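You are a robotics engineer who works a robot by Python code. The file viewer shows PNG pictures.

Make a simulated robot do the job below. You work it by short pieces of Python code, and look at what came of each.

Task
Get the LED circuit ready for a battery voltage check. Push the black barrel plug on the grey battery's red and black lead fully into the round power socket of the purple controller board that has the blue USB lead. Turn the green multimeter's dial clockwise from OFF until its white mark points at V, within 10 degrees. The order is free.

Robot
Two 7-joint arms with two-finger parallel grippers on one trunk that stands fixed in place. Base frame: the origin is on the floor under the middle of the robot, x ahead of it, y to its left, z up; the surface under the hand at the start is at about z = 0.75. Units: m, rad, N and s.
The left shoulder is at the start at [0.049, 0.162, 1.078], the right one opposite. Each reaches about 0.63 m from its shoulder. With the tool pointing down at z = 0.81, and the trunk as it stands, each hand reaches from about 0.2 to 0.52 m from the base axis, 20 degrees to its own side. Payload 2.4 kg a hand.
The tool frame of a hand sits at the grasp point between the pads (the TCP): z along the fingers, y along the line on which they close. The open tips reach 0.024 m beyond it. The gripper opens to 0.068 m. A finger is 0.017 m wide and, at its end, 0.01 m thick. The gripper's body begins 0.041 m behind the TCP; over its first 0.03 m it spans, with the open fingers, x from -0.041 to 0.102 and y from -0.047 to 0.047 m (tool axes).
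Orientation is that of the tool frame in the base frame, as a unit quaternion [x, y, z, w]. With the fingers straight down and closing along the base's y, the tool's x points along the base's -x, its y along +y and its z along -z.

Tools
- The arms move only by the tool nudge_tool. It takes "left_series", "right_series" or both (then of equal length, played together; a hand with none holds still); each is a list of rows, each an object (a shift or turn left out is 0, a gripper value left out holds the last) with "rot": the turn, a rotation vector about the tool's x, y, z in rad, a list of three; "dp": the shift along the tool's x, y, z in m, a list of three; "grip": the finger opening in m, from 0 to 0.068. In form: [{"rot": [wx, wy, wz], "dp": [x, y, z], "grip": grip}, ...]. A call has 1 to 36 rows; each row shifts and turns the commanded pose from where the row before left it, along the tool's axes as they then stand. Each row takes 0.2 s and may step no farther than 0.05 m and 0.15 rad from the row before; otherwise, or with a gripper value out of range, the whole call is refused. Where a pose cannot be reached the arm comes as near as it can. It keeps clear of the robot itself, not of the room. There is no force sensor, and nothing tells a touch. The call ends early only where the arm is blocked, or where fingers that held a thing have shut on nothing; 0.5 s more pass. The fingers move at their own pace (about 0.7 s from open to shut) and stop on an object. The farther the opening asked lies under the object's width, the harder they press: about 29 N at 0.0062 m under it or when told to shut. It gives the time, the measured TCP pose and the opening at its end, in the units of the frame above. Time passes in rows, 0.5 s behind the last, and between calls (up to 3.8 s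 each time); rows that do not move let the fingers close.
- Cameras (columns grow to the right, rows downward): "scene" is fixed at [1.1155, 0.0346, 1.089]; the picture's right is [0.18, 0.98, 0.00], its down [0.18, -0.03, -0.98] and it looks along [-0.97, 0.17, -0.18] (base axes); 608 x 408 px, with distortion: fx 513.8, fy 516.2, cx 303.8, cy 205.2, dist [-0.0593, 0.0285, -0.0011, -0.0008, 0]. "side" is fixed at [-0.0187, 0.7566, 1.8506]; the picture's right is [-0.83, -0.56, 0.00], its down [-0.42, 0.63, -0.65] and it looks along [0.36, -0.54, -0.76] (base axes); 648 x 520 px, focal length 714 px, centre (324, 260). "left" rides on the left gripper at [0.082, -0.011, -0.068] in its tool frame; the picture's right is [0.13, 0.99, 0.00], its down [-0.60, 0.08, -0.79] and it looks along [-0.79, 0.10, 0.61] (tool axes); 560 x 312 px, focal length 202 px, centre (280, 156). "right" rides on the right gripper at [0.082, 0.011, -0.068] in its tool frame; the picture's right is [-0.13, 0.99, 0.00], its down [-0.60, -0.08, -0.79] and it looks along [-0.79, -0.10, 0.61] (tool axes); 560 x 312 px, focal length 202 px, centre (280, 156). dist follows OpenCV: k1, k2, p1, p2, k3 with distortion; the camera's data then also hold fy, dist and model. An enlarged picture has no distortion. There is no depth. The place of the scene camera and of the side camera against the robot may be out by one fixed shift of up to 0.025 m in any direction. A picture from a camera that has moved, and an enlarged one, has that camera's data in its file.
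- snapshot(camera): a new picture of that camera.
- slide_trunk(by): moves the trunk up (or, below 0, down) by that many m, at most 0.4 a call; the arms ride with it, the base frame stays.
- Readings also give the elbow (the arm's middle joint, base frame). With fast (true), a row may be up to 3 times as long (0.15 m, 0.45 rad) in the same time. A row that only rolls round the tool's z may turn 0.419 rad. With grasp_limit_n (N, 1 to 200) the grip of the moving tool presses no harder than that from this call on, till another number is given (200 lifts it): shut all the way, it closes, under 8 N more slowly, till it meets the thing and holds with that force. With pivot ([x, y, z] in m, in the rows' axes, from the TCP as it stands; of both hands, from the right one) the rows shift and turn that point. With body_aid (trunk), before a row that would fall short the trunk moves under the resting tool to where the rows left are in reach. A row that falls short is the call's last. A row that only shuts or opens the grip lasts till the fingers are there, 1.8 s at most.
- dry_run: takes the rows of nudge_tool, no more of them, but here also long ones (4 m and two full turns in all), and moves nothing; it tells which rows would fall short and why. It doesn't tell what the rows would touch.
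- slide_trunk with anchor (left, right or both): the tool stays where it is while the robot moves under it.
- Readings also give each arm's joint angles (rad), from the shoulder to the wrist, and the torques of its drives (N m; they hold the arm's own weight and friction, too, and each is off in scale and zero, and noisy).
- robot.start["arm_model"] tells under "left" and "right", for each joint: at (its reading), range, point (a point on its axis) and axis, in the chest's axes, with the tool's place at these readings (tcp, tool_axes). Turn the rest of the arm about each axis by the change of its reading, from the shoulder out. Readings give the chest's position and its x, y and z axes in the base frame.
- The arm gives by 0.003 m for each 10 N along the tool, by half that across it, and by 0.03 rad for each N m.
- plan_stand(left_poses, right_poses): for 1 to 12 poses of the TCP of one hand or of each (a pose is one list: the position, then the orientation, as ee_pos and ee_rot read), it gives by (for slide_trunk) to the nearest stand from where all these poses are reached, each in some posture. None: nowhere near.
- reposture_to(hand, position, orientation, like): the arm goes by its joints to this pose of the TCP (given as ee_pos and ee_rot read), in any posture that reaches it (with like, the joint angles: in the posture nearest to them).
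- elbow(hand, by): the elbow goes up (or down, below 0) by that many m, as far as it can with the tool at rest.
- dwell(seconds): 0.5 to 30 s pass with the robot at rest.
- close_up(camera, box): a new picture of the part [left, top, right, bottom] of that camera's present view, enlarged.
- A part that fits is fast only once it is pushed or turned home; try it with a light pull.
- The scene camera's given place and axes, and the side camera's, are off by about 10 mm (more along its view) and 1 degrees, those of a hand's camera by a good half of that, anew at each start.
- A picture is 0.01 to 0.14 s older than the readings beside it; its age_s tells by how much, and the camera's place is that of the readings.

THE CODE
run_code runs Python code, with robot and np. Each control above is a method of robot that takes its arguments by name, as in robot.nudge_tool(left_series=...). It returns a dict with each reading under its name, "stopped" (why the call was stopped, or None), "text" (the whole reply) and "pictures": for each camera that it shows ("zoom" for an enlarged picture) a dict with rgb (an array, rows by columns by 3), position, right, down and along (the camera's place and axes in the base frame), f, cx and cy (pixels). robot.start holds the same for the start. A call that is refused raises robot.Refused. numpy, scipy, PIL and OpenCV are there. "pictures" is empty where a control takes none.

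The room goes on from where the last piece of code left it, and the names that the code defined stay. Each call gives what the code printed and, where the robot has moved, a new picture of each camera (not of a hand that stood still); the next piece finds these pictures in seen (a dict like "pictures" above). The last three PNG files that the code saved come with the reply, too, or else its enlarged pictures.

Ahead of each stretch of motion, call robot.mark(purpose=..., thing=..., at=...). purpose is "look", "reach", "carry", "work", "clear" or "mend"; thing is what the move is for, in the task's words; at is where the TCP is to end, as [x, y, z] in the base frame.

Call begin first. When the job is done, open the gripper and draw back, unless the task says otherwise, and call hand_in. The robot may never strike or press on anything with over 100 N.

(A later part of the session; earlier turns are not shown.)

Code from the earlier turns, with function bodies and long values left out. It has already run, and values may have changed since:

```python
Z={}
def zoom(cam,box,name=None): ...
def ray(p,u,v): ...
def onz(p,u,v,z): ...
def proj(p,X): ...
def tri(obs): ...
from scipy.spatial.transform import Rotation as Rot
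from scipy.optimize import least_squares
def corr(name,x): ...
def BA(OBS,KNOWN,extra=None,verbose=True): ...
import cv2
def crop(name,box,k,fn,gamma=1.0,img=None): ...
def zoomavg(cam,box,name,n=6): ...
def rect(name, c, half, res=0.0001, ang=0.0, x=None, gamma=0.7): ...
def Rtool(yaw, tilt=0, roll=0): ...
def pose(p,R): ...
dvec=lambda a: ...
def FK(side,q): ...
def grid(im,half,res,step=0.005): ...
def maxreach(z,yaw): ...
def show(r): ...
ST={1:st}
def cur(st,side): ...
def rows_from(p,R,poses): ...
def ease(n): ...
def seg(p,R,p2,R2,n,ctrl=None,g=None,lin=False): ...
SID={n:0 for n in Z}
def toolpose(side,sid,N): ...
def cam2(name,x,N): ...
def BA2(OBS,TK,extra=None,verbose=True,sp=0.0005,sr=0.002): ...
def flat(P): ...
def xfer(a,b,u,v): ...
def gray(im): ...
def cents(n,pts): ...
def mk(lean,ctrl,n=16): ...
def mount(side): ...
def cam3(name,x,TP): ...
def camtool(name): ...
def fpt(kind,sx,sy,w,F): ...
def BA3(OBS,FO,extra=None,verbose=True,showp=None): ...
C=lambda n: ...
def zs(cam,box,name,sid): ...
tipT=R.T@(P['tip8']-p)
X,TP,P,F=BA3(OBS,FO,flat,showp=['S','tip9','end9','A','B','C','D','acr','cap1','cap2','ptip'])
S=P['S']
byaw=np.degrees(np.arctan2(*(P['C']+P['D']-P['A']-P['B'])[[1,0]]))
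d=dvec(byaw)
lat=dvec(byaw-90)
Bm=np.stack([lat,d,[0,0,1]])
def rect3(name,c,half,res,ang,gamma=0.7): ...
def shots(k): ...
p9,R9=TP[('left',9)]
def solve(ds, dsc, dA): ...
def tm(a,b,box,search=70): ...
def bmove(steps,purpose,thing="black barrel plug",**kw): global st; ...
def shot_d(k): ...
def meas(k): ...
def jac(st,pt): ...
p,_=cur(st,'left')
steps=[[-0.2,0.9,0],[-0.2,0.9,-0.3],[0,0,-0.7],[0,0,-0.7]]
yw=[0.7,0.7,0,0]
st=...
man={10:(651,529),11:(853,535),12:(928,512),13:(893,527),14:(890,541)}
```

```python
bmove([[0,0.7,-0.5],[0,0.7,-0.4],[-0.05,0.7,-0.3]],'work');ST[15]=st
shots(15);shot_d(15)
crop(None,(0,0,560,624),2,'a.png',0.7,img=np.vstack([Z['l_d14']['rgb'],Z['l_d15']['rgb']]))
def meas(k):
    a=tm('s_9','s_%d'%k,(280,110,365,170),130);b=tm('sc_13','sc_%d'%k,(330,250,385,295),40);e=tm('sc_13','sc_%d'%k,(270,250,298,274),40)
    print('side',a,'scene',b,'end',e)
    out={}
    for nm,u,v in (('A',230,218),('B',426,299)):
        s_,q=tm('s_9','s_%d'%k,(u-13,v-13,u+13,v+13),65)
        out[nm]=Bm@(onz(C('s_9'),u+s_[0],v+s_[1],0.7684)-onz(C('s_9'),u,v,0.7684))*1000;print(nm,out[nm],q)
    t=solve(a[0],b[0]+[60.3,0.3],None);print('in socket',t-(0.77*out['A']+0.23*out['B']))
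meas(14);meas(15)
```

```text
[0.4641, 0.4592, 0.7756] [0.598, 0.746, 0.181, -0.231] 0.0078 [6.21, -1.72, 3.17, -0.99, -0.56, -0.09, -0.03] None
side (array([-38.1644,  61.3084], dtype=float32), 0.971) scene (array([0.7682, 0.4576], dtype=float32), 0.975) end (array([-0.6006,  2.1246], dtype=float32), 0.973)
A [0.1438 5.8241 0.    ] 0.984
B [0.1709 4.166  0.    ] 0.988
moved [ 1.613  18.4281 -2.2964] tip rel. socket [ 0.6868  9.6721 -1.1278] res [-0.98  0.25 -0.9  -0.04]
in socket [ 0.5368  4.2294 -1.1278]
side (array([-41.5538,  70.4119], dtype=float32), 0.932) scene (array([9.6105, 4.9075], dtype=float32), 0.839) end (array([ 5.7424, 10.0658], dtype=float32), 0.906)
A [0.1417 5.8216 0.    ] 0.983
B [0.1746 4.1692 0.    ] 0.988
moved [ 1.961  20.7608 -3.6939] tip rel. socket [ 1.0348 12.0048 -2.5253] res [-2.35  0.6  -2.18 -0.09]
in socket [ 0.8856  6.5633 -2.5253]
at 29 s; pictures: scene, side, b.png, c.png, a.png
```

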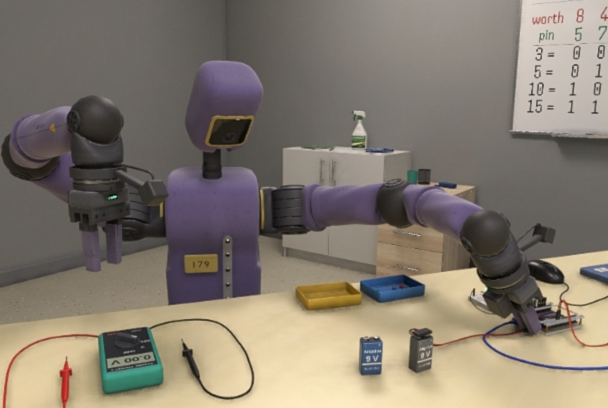

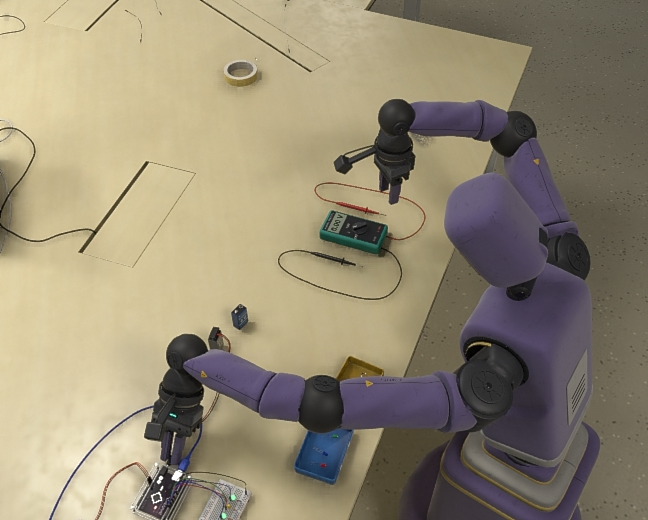

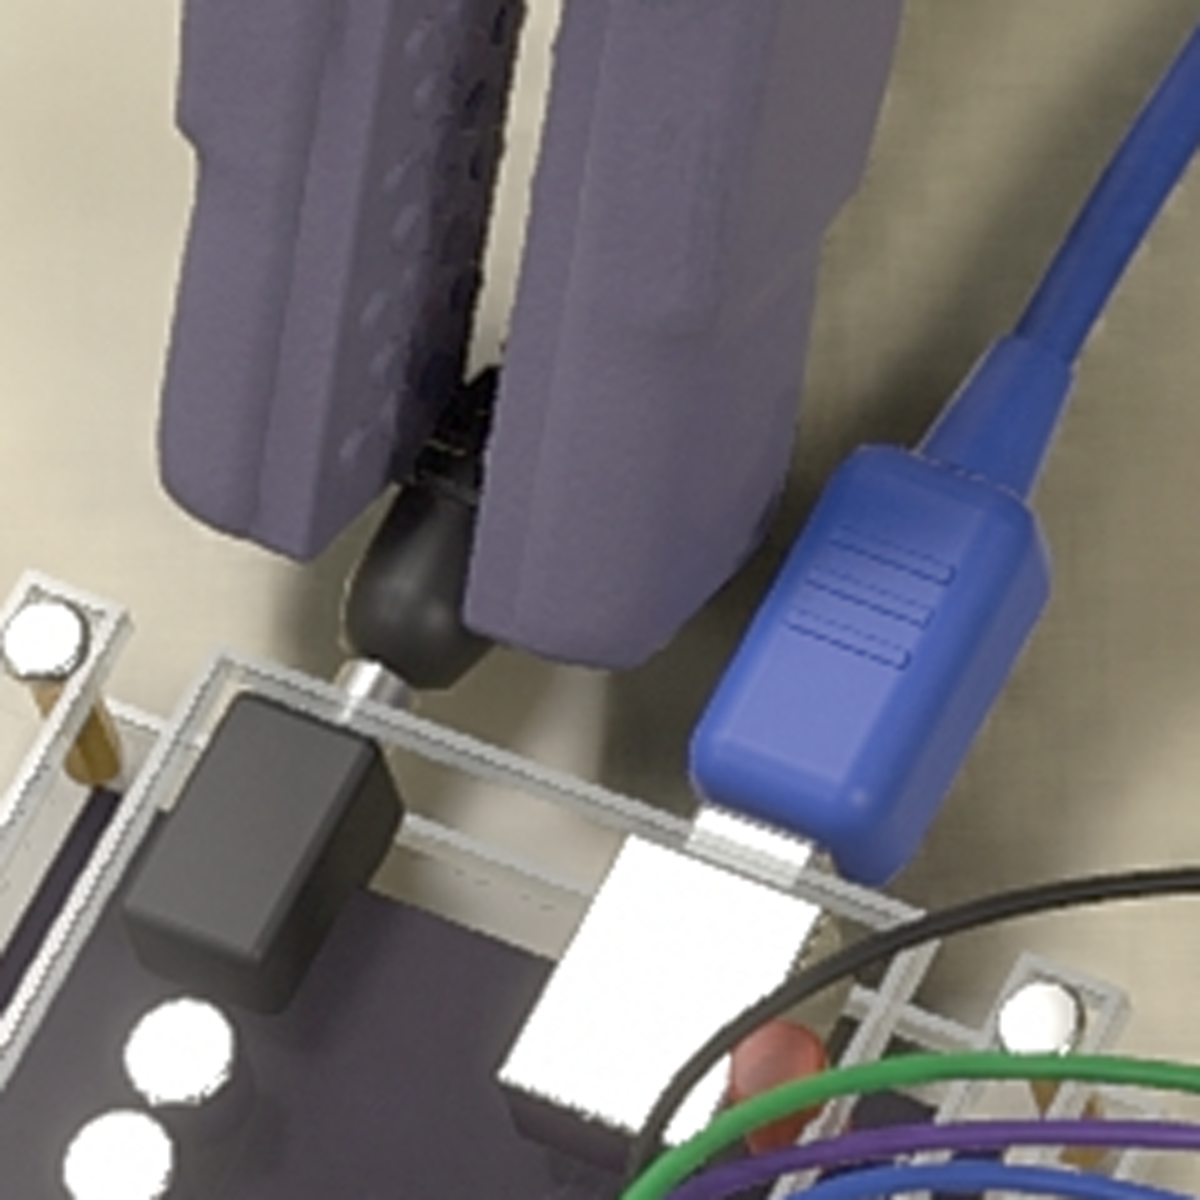

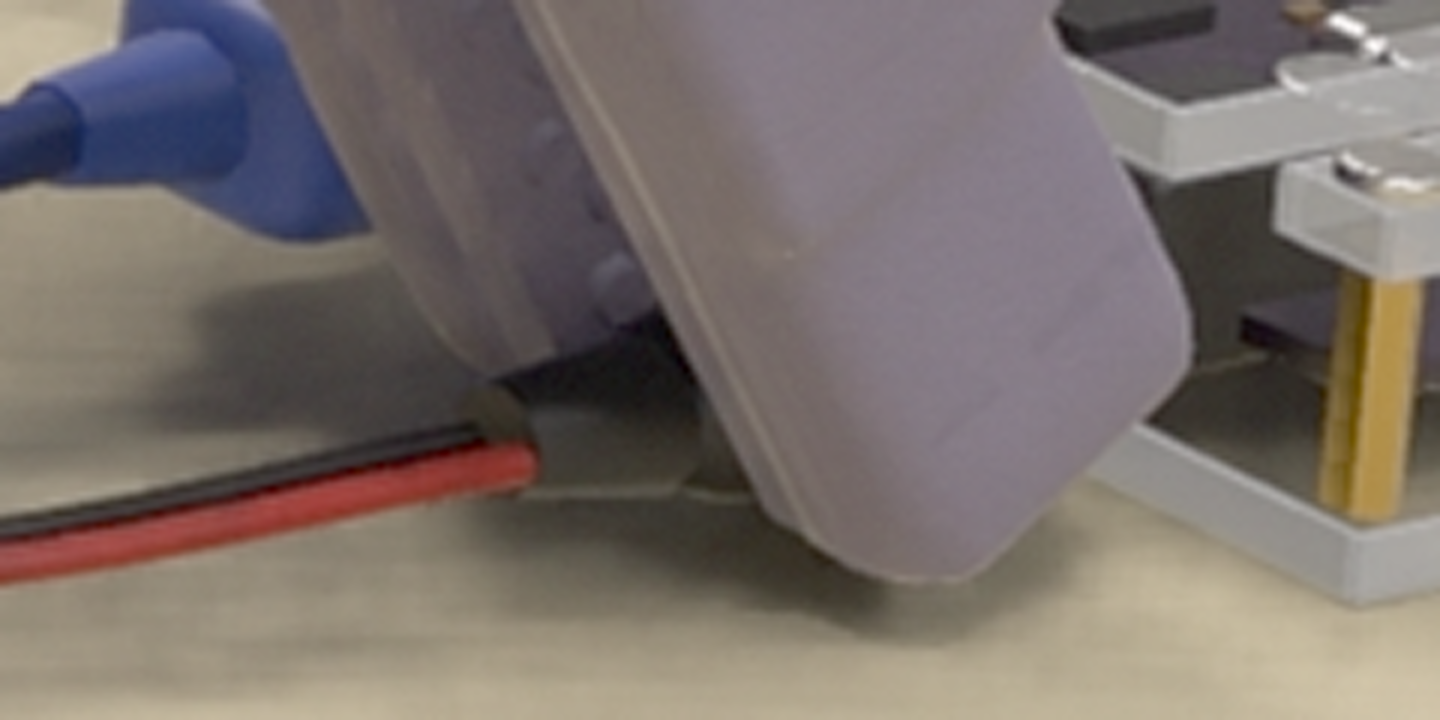

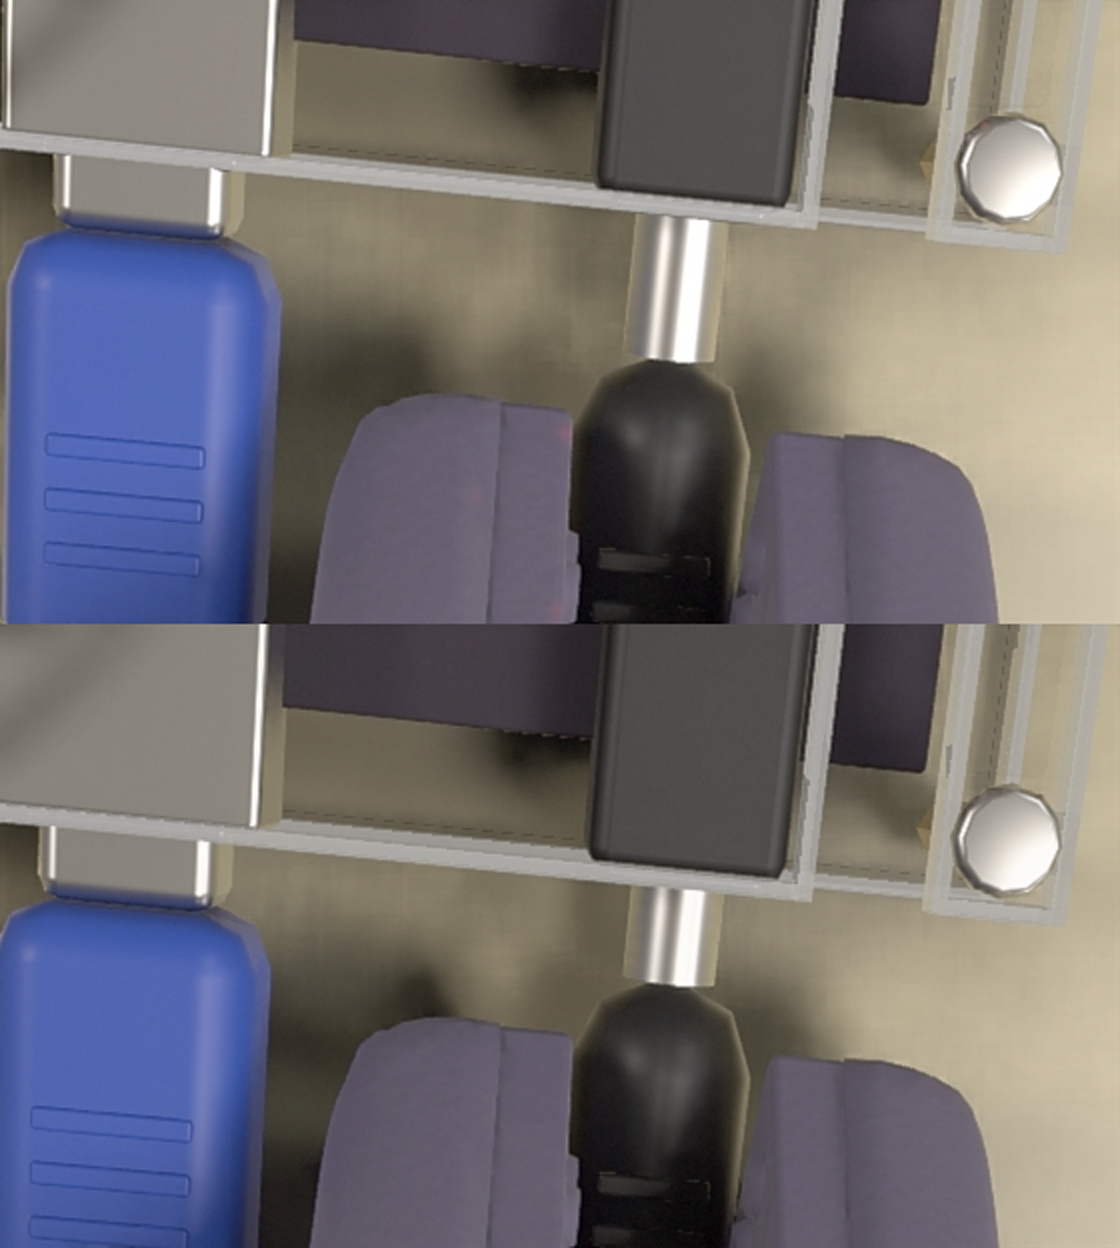

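```python
PB={k:Bm@(P[k]-S) for k in ('A','B','cap1','cap2')}
def rel_pose(k,init,verbose=True):
    # pose of hand against the board by warping state-9 patches; params: tip offset (mm, board frame), rotation (rad)
    p9,R9_=TP[('left',9)];tT=R9_.T@(P['tip9']-p9)
    def tp(x):
        R=Rot.from_rotvec(Bm.T@x[3:]).as_matrix()@R9_;return {('left',k):(S+Bm.T@x[:3]/1000-R@tT,R)}
    feats=[('A','l_a9','l_a%d'%k),('B','l_b9','l_b%d'%k),('cap1','l_c9','l_c%d'%k),('cap2','l_c9','l_c%d'%k),('acr','l_a9','l_a%d'%k)]
    def patch(c,Xw,half):
        n=int(2*half/0.0001);jj,ii=np.meshgrid(np.arange(n),np.arange(n));W=Xw+((jj-n/2)*1e-4)[...,None]*lat-((ii-n/2)*1e-4)[...,None]*d
        uv=proj(c,W.reshape(-1,3)).reshape(n,n,2).astype(np.float32);return cv2.remap(c['rgb'],uv[...,0],uv[...,1],cv2.INTER_LINEAR,borderMode=cv2.BORDER_REPLICATE).astype(np.float32)
    x=np.array(init,float);Rk=cur(ST[k],'left')[1];rprior=Bm@Rot.from_matrix(Rk@cur(ST[9],'left')[1].T).as_rotvec()
    for it in range(3):
        ob=[]
        for f,a,b in feats:
            c=cam3(b,X,tp(x));uv=proj(c,P[f])
            if not(10<uv[0]<550 and 10<uv[1]<300): continue
            m=cv2.matchTemplate(patch(c,P[f],0.0055),patch(C(a),P[f],0.003),cv2.TM_CCOEFF_NORMED);_,mx,_,(u,v)=cv2.minMaxLoc(m[1:-1,1:-1]);u+=1;v+=1
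            sp=lambda a,b,c:0.5*(a-c)/(a-2*b+c);o=(m.shape[0]-1)/2
            ob.append((f,b,proj(c,P[f]+(u+sp(*m[v,u-1:u+2])-o)*1e-4*lat-(v+sp(*m[v-1:v+2,u])-o)*1e-4*d),mx))
        s=least_squares(lambda x:np.concatenate([(proj(cam3(b,X,tp(x)),P[f])-uv)/0.5 for f,b,uv,_ in ob]+[(x[3:5]-rprior[:2])/0.003]),x,x_scale=[1,1,1,.01,.01,.01]);x=s.x
    if verbose: print(k,'tip',x[:3].round(2),'rot deg',np.degrees(x[3:]).round(2),[(o[0],round(o[3],2)) for o in ob],round(s.cost,1))
    return x
for k,i in ((10,[-0.5,-2.5,0,0,0,0]),(11,[0.6,5.7,0,0,0,-0.01]),(12,[0.2,6.1,-0.5,0,0,-0.028]),(13,[0.5,3.7,-0.7,0,0,-0.028]),(14,[-0.3,3.6,-1.6,0,0,0]),(15,[0,5.7,-3.6,0,0,0])): rel_pose(k,i)
```

```text
10 tip [-0.63 -2.48 -0.27] rot deg [-0.07  0.03  0.02] [('A', 0.95), ('B', 0.94), ('cap1', 0.96), ('cap2', 0.95), ('acr', 0.84)] 1.4
11 tip [ 0.83  5.64 -0.26] rot deg [ 0.1  -0.09 -0.69] [('A', 0.9), ('B', 0.83), ('cap2', 0.94), ('acr', 0.8)] 4.8
12 tip [ 0.44  5.98 -0.6 ] rot deg [ 0.09 -0.1  -1.63] [('A', 0.91), ('B', 0.77), ('cap2', 0.95), ('acr', 0.76)] 6.4
13 tip [ 0.81  3.85 -0.8 ] rot deg [ 0.24 -0.06 -1.6 ] [('A', 0.93), ('B', 0.8), ('cap1', 0.85), ('cap2', 0.94), ('acr', 0.79)] 3.9
14 tip [-0.01  3.64 -1.53] rot deg [-0.01  0.02 -0.21] [('A', 0.93), ('B', 0.8), ('cap1', 0.87), ('cap2', 0.95), ('acr', 0.77)] 3.9
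15 tip [ 0.22  5.6  -3.6 ] rot deg [-0.02  0.01 -0.2 ] [('A', 0.91), ('B', 0.78), ('cap2', 0.95), ('acr', 0.74)] 6.7
at 29 s; pictures: none, as the robot has not moved
```

```python
crop('sc_9',(330,205,430,310),10,'a.png',0.5)
crop('sc_board',(140,110,240,200),10,'b.png',0.5)
def rel(obs): 
    Xp,e=tri([(C(n),u,v) for n,u,v in obs]);return (Bm@(Xp-S)*1000).round(2),e
print('pcb corner',rel([('sc_board',272.1,196.3),('l_a9',425.9,53.9)]))
def onface(n,u,v,al=0.0):
    o,dd=ray(C(n),u,v);t=((S+d*al/1000-o)@d)/(dd@d);return (Bm@(o+t*dd-S)*1000).round(2)
for nm,u,v in (('TL',195,203),('TR',478,352),('BR',445,700),('BL',163,545),('rimTL',183,165),('rimBR',465,748),('housing BR',535,825),('tongue TL',203,282),('tongue BR',432,548)):
    print(nm,onface('sc_board',222+u/16-0.47,158+v/16-0.47))
print('base top corner',onface('sc_9',200+1245/6-0.4,200+552/6-0.4),'bottom',onface('sc_9',200+1243/6-0.4,200+625/6-0.4),'top plate bottom',onface('sc_9',200+1066/6-0.4,200+197/6-0.4))
```

```text
pcb corner (array([9.17, 3.94, 0.43]), [0.0022, 0.0022])
TL [-3.    0.    3.09]
TR [2.86 0.   2.96]
BR [ 2.93 -0.   -2.96]
BL [-2.93  0.   -2.77]
rimTL [-3.31  0.    3.62]
rimBR [ 3.42  0.   -3.58]
housing BR [ 4.93  0.   -4.25]
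tongue TL [-2.68  0.    1.87]
tongue BR [ 2.36  0.   -0.6 ]
base top corner [16.39 -0.   -6.3 ] bottom [16.69  0.   -9.48] top plate bottom [5.3  0.   5.12]
at 29 s; pictures: a.png, b.png
```

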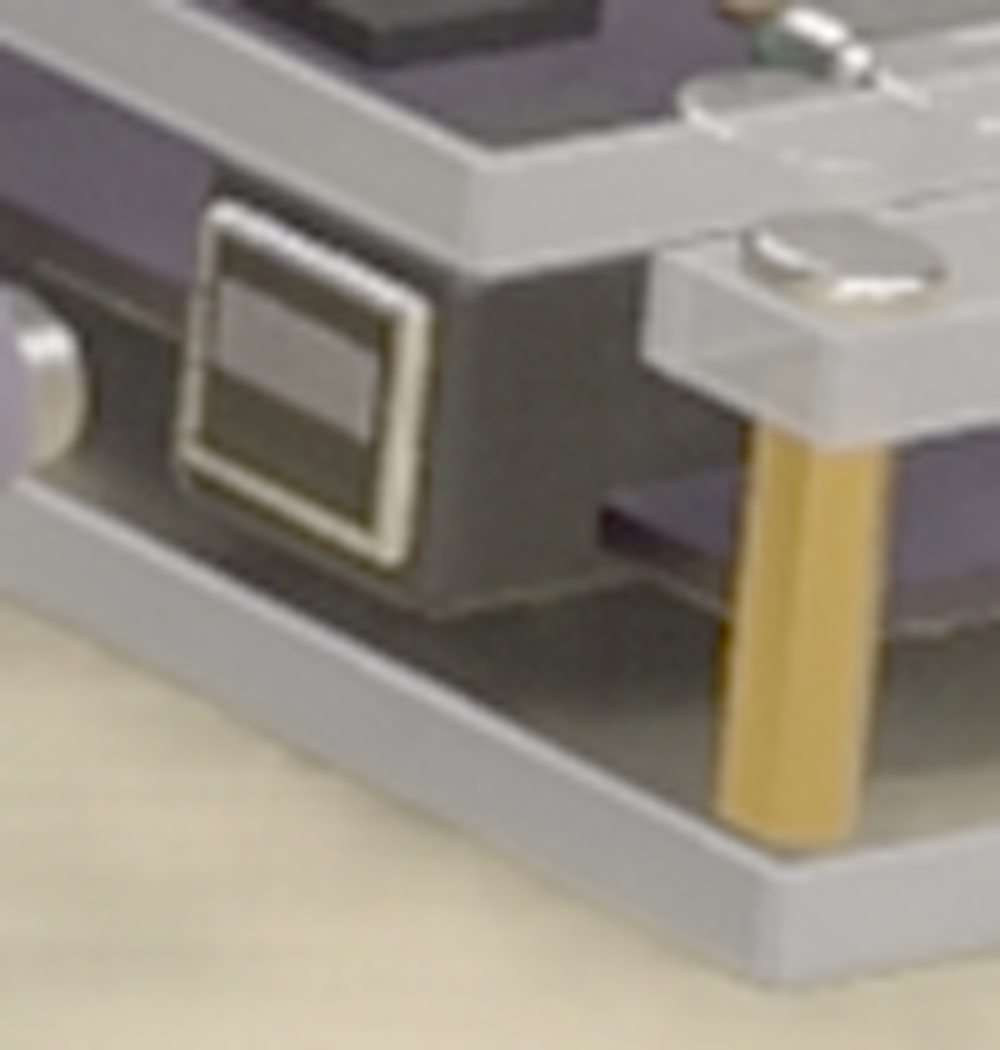

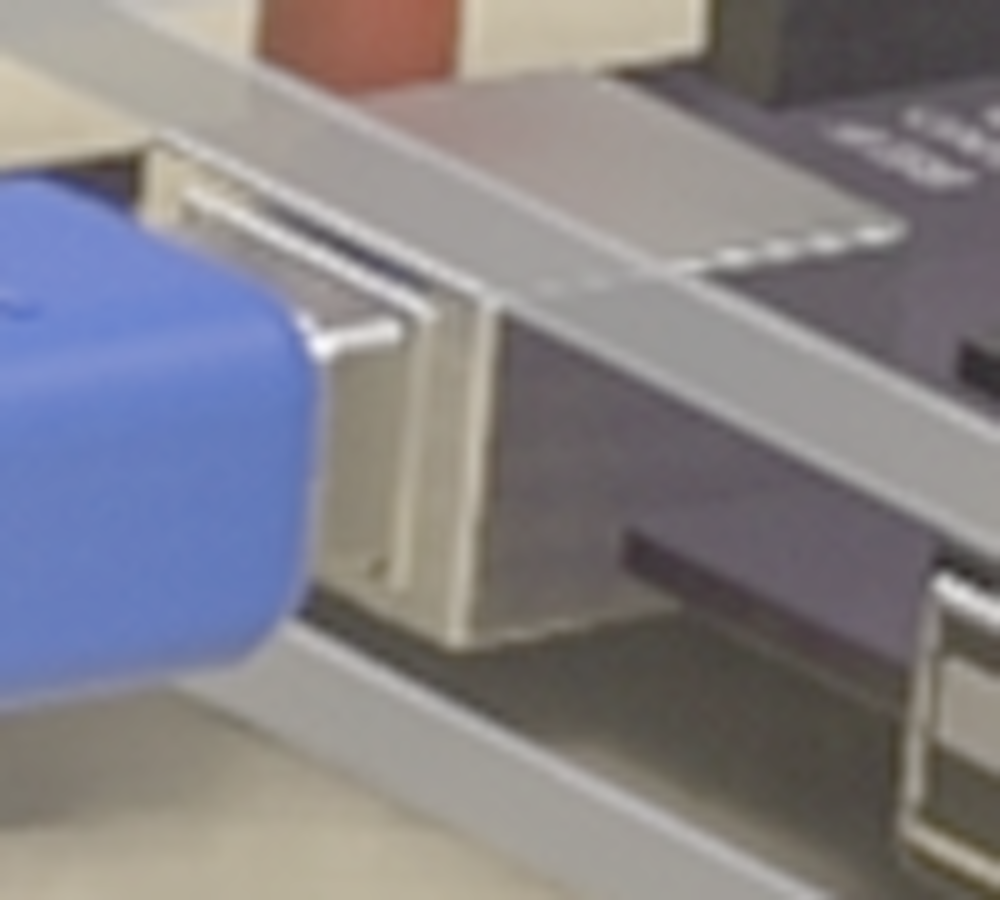

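```python
for al in (5.0,5.5,6.0):
    print(al,'top',onface('sc_9',330+59.8-0.45,205+50.8-0.45,al),'bottom',onface('sc_9',330+59.8-0.45,205+55-0.45,al))
for z in (-2,-3,-4): print(z,(Bm@(onz(C('l_a9'),425.9,53.9,S[2]+z/1000)-S)*1000).round(2))
zs('left',[236,100,329,152],'l_e15',15);zs('scene',[440,270,541,350],'sc_e15',15)
crop('l_e15',(100,0,420,312),3,'a.png',0.55);crop('sc_e15',(0,0,608,410),2,'b.png',0.6);crop('s_15',(0,0,648,520),2,'c.png',0.7)
```

```text
5.0 top [ 5.29  5.   -1.91] bottom [ 5.42  5.   -3.01]
5.5 top [ 4.84  5.5  -2.18] bottom [ 4.97  5.5  -3.27]
6.0 top [ 4.39  6.   -2.44] bottom [ 4.52  6.   -3.54]
-2 [11.08  5.84 -2.  ]
-3 [11.25  5.97 -3.  ]
-4 [11.41  6.09 -4.  ]
l_e15 6.00 times; it has an f, cx and cy of its own (312, 560, 3) 1214.2 265.0 336.0
sc_e15 5.00 times; it has an f, cx and cy of its own (410, 608, 3) 2570.1 -642.5 -324.7
at 29 s; pictures: a.png, b.png, c.png
```

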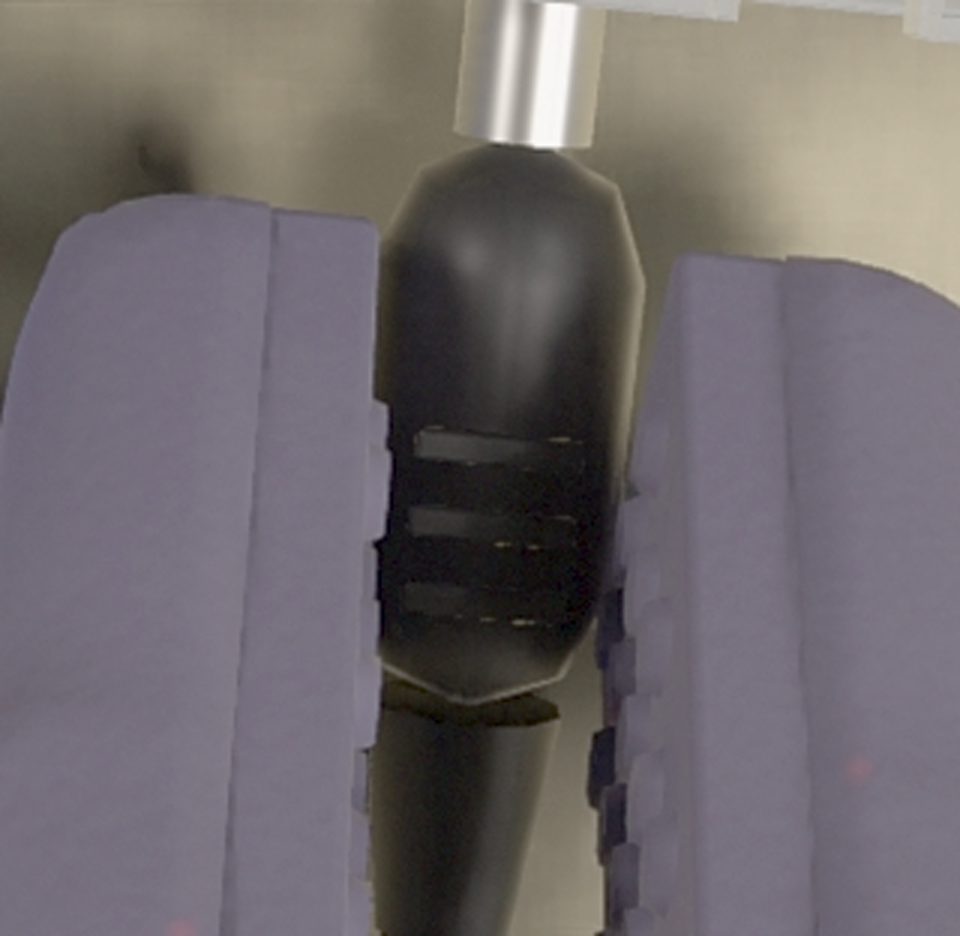

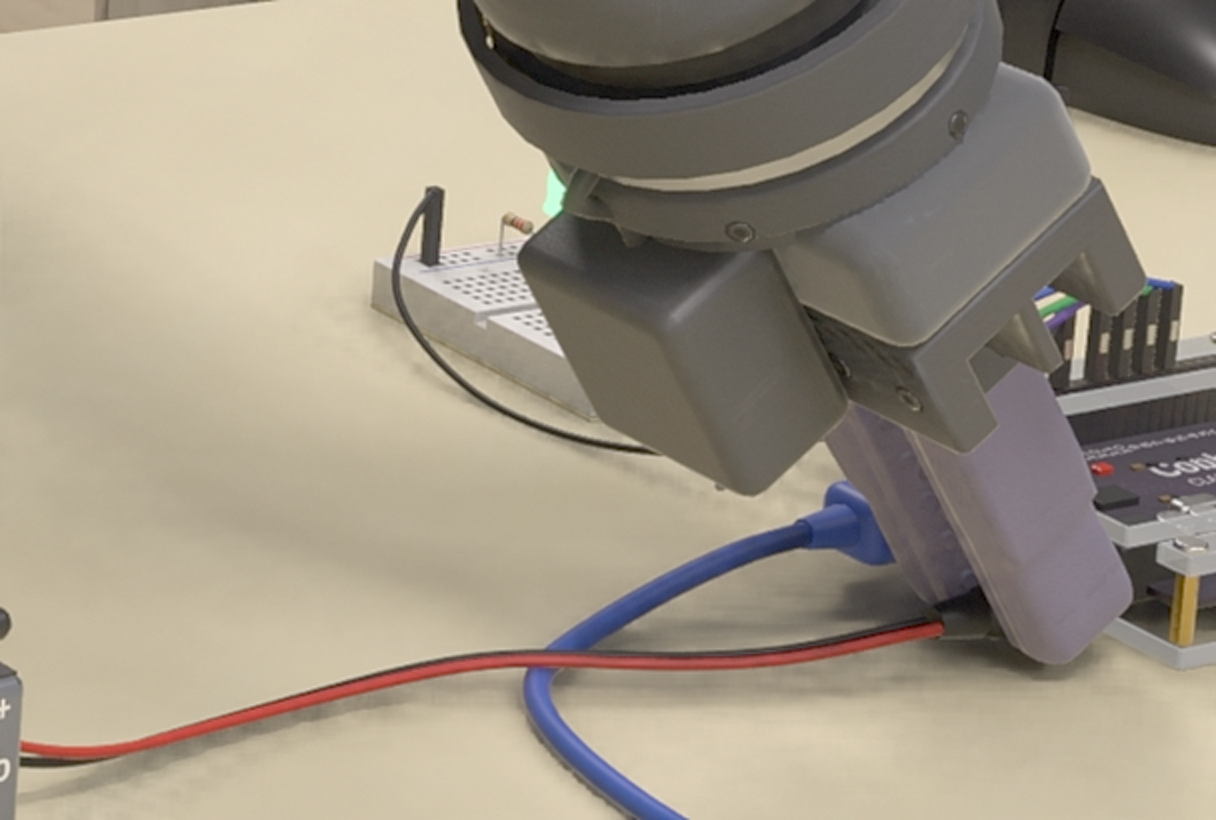

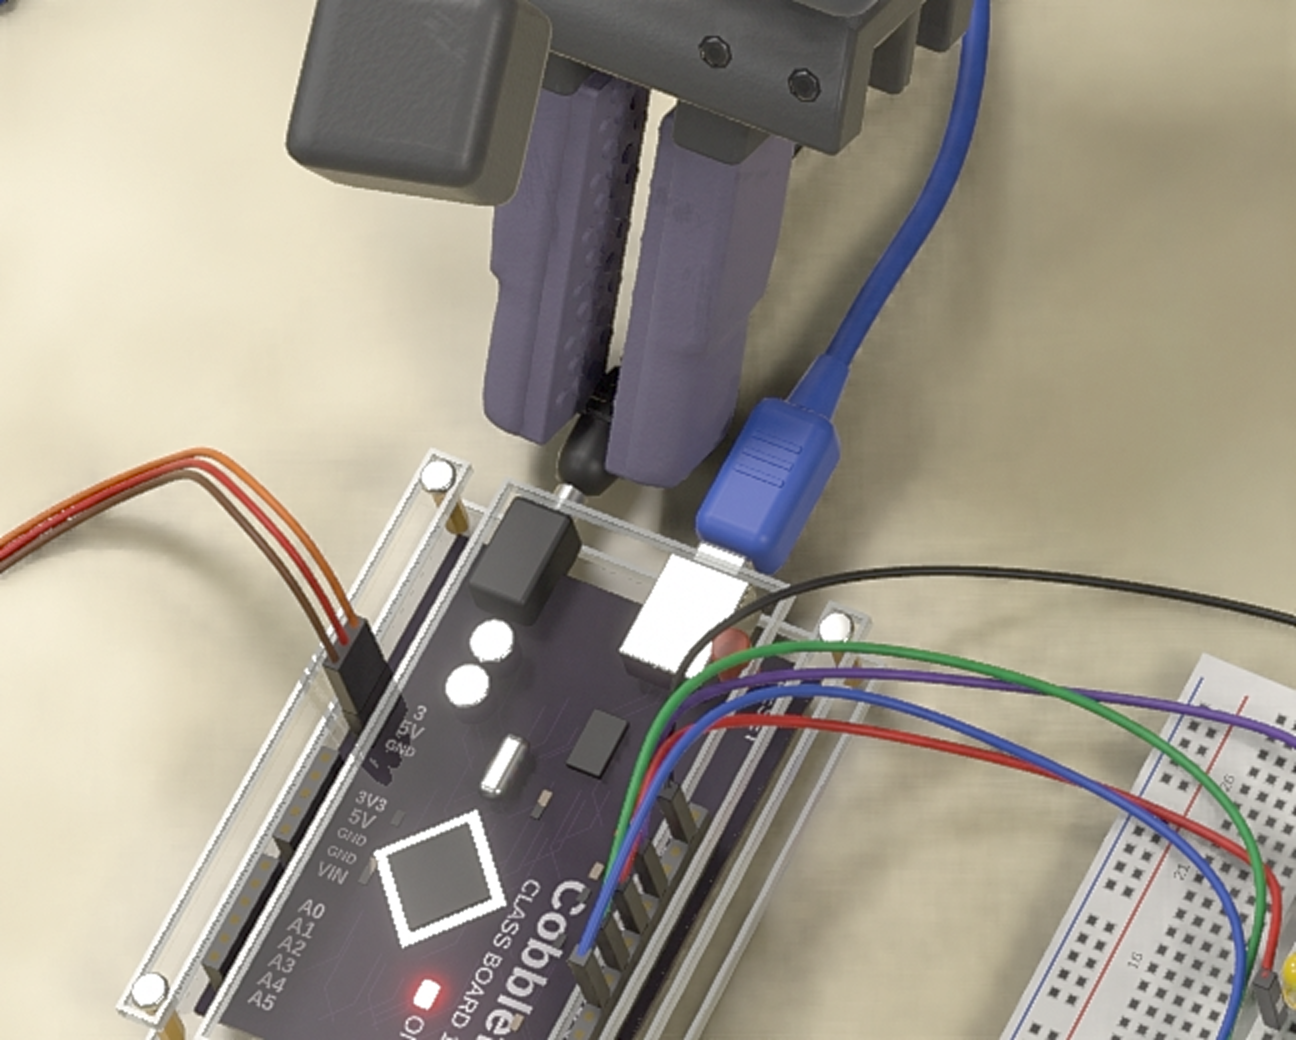

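```python
def bmove(steps,purpose,yaw=1.6,thing="black barrel plug",**kw):
    global st
    B2=np.stack([dvec(byaw+yaw-90),dvec(byaw+yaw),[0,0,1]]);Rh=Rot.from_rotvec([0,0,np.radians(1.4)]).as_matrix()@R9
    p,_=cur(st,'left');tot=B2.T@np.sum(steps,0)/1000
    robot.mark(purpose=purpose,thing=thing,at=(p+tot).tolist())
    st=robot.nudge_tool(left_series=[{'dp':(Rh.T@B2.T@np.array(s)/1000).tolist()} for s in steps],**kw)
    print(st['left_ee_pos'],st['left_ee_rot'],st['left_grip_width'],st['left_joint torques'],st['stopped'])
def board(k):
    out={}
    for nm,u,v in (('A',230,218),('B',426,299)):
        s_,q=tm('s_9','s_%d'%k,(u-13,v-13,u+13,v+13),75)
        out[nm]=(Bm@(onz(C('s_9'),u+s_[0],v+s_[1],0.7684)-onz(C('s_9'),u,v,0.7684))*1000).round(2)
    print('board',out)
bmove([[0,-2.5,0],[0,-3,0.2],[0,-2.5,1.0],[-0.1,-1.0,1.5],[-0.1,0,1.3]],'mend');ST[16]=st
shots(16);board(16);x=rel_pose(16,[0,-2.5,0.2,0,0,0])
```

```text
[0.466, 0.451, 0.7805] [0.598, 0.746, 0.181, -0.231] 0.0078 [6.78, -2.12, 3.18, -0.87, -0.63, -0.15, -0.01] None
board {'A': array([0.15, 5.82, 0.  ]), 'B': array([0.17, 4.17, 0.  ])}
16 tip [-0.36 -3.35 -0.2 ] rot deg [ 0.02  0.02 -0.2 ] [('A', 0.95), ('B', 0.85), ('cap1', 0.97), ('cap2', 0.96), ('acr', 0.82)] 7.7
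at 30 s; pictures: scene, left, side, a.png, b.png, c.png
```

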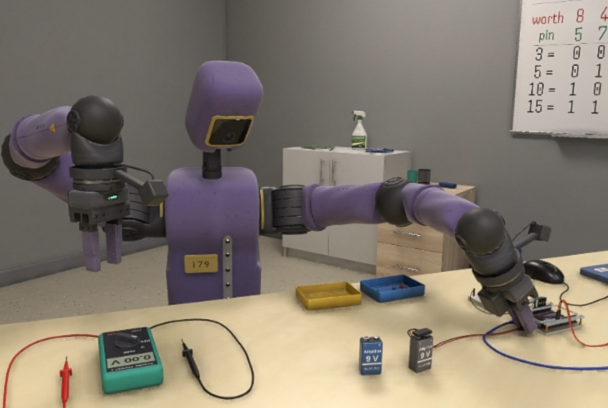

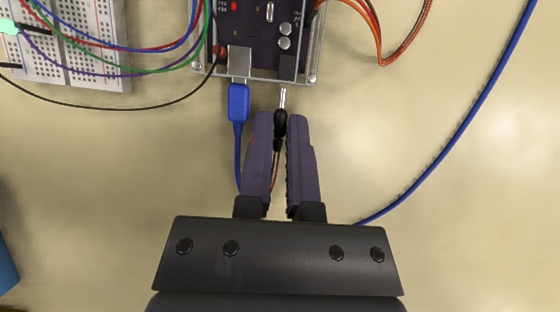

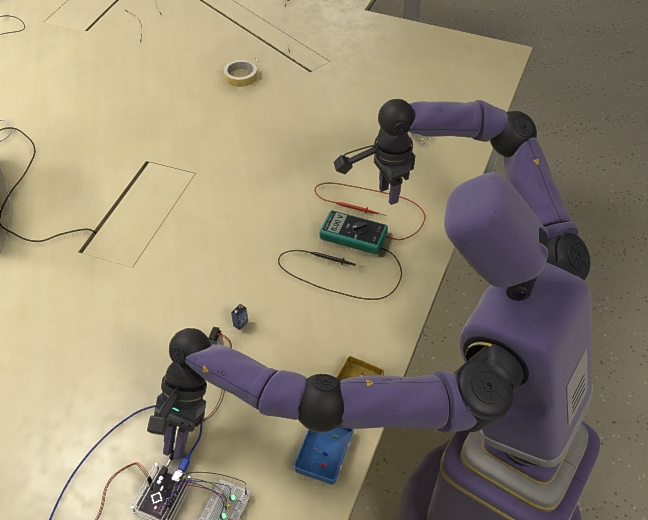

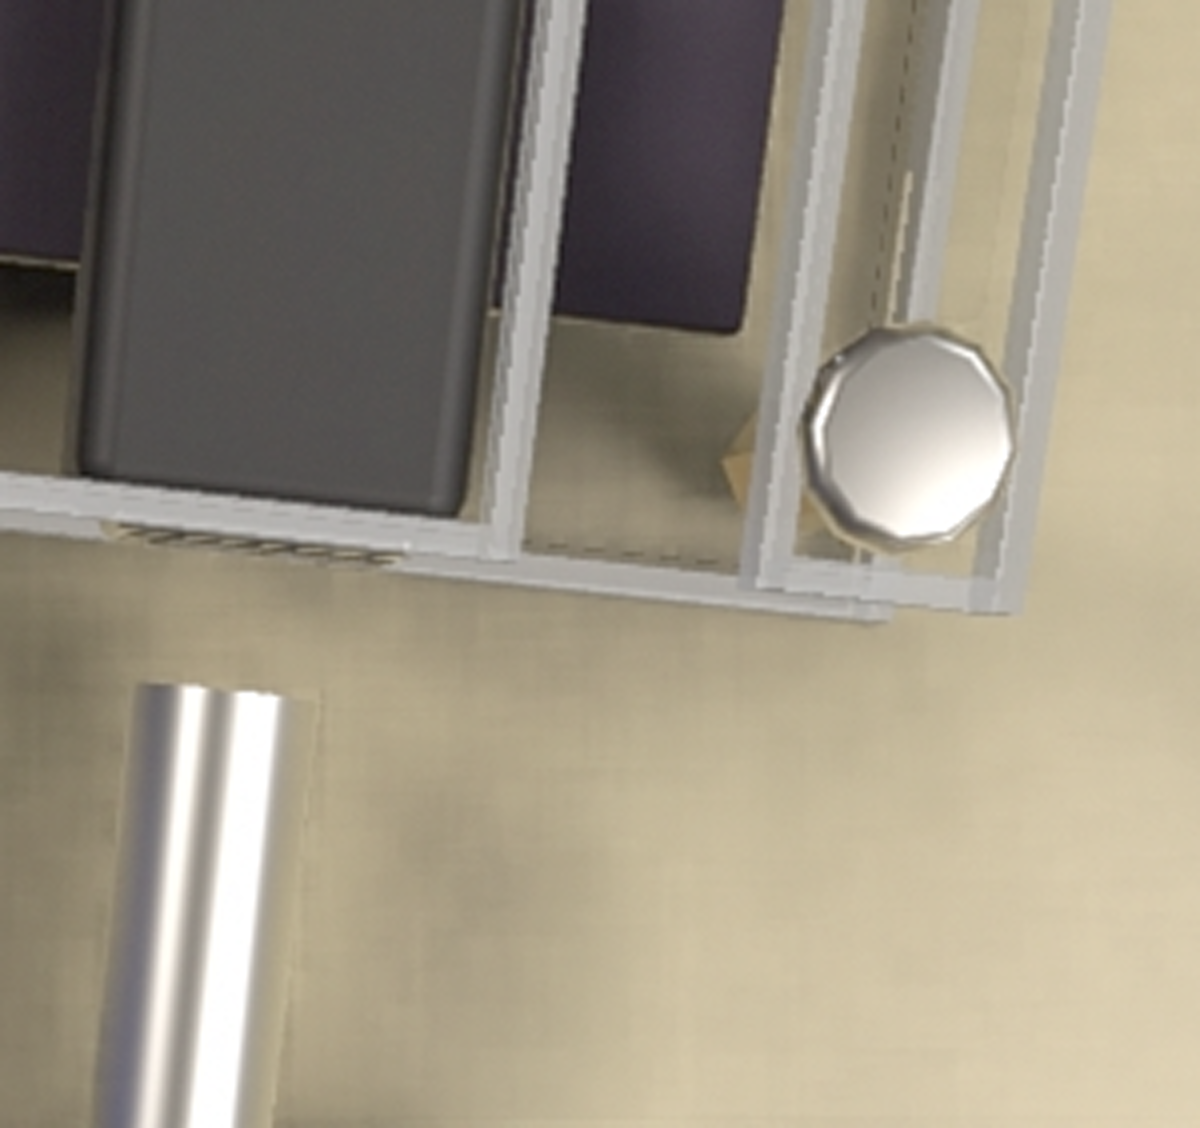

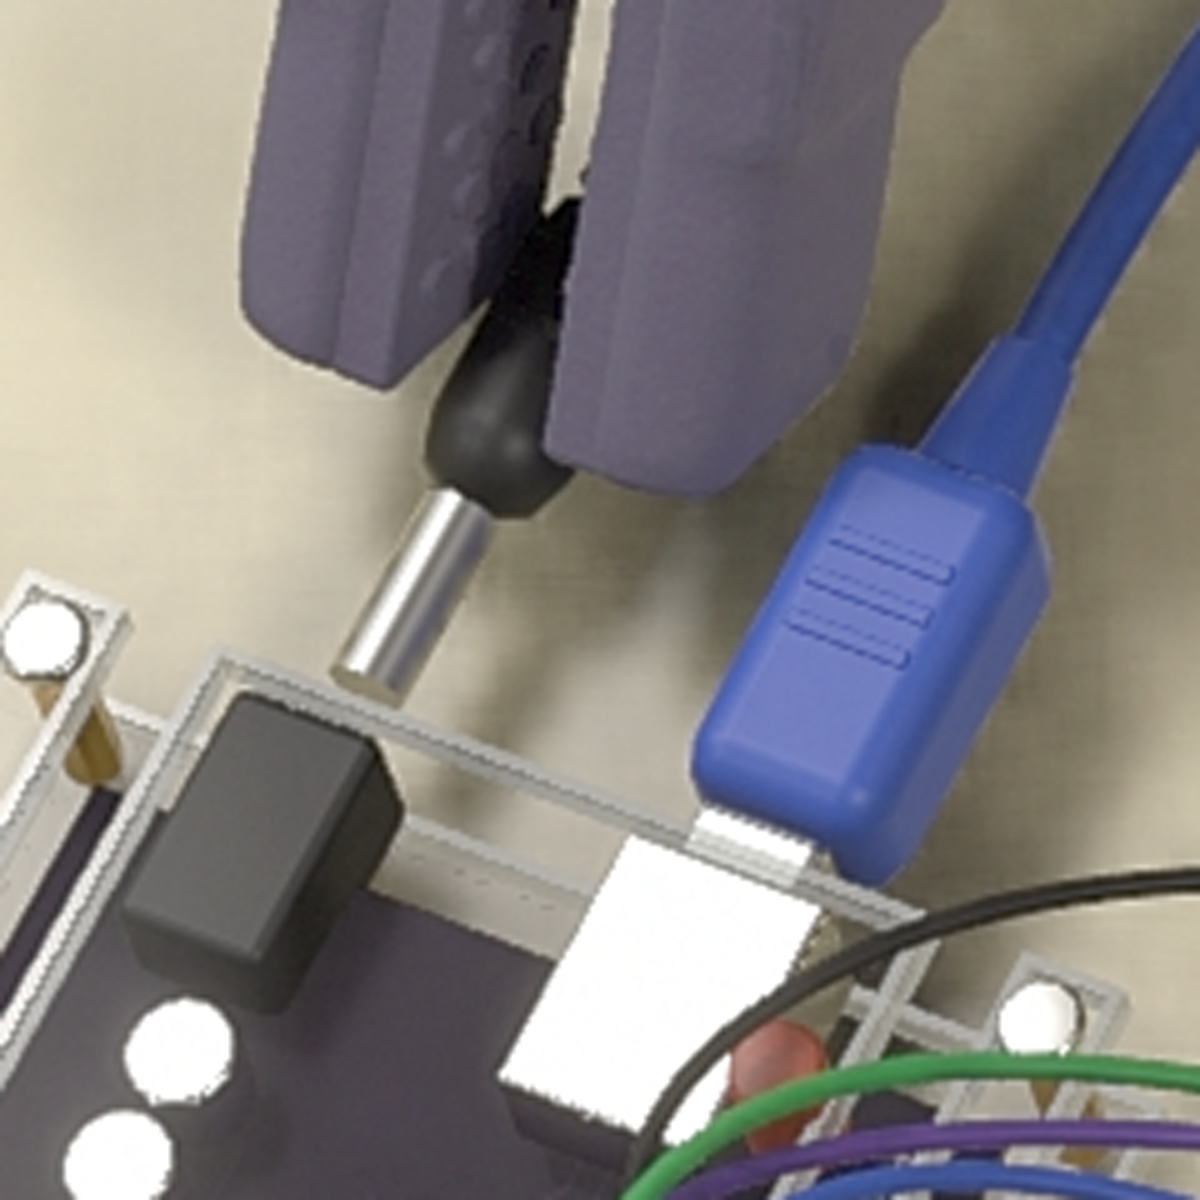

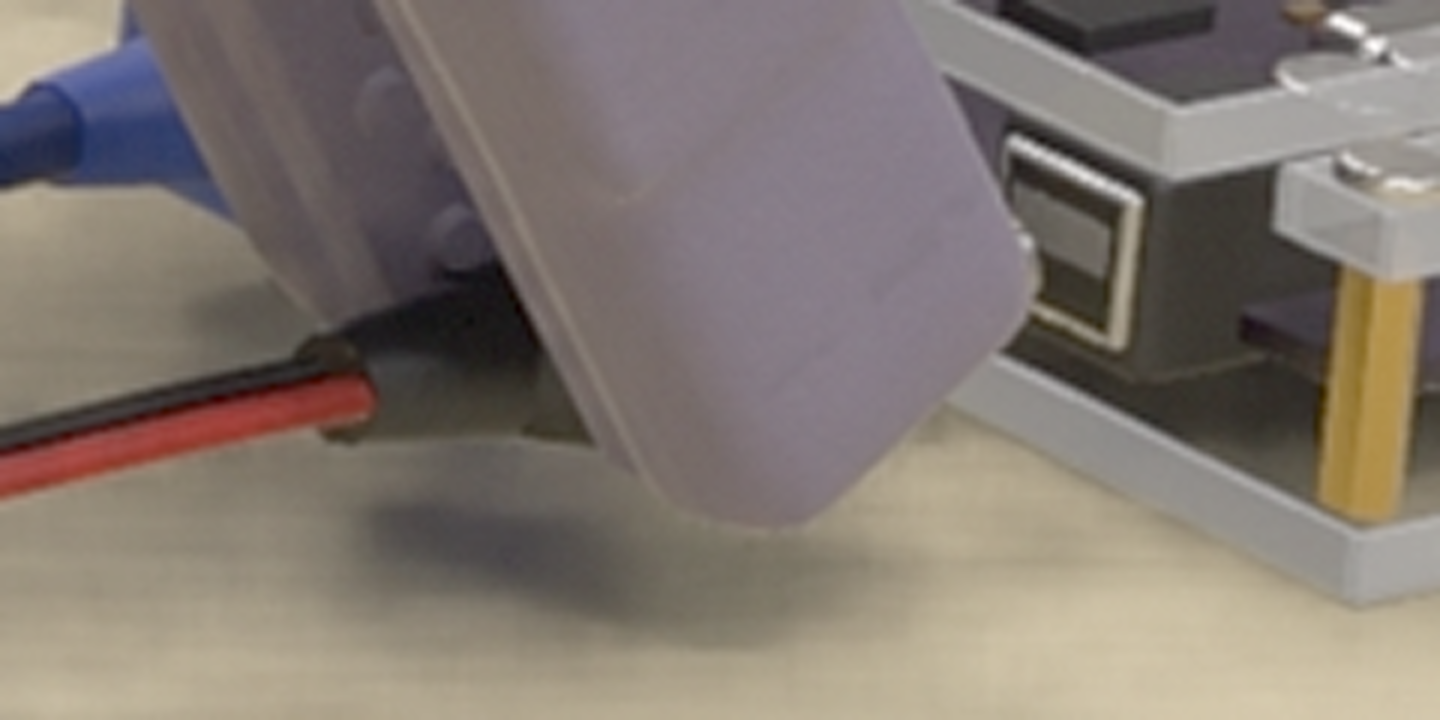

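```python
bmove([[0.1,1.5,0.3],[0,2,0.15],[0,2,0.1],[0,1.5,0.1]],'work');ST[17]=st
shots(17);board(17);x=rel_pose(17,[0,3.6,0.4,0,0,0])
```

```text
[0.4637, 0.4568, 0.7798] [0.598, 0.746, 0.181, -0.231] 0.0078 [6.75, -1.53, 3.14, -0.96, -0.56, -0.1, -0.07] None
board {'A': array([0.14, 5.82, 0.  ]), 'B': array([0.17, 4.17, 0.  ])}
17 tip [-0.3   2.43 -0.4 ] rot deg [-0.03  0.04 -0.17] [('A', 0.94), ('B', 0.81), ('cap1', 0.96), ('cap2', 0.94), ('acr', 0.79)] 2.6
at 31 s; pictures: scene, left, side, a.png, b.png, c.png
```

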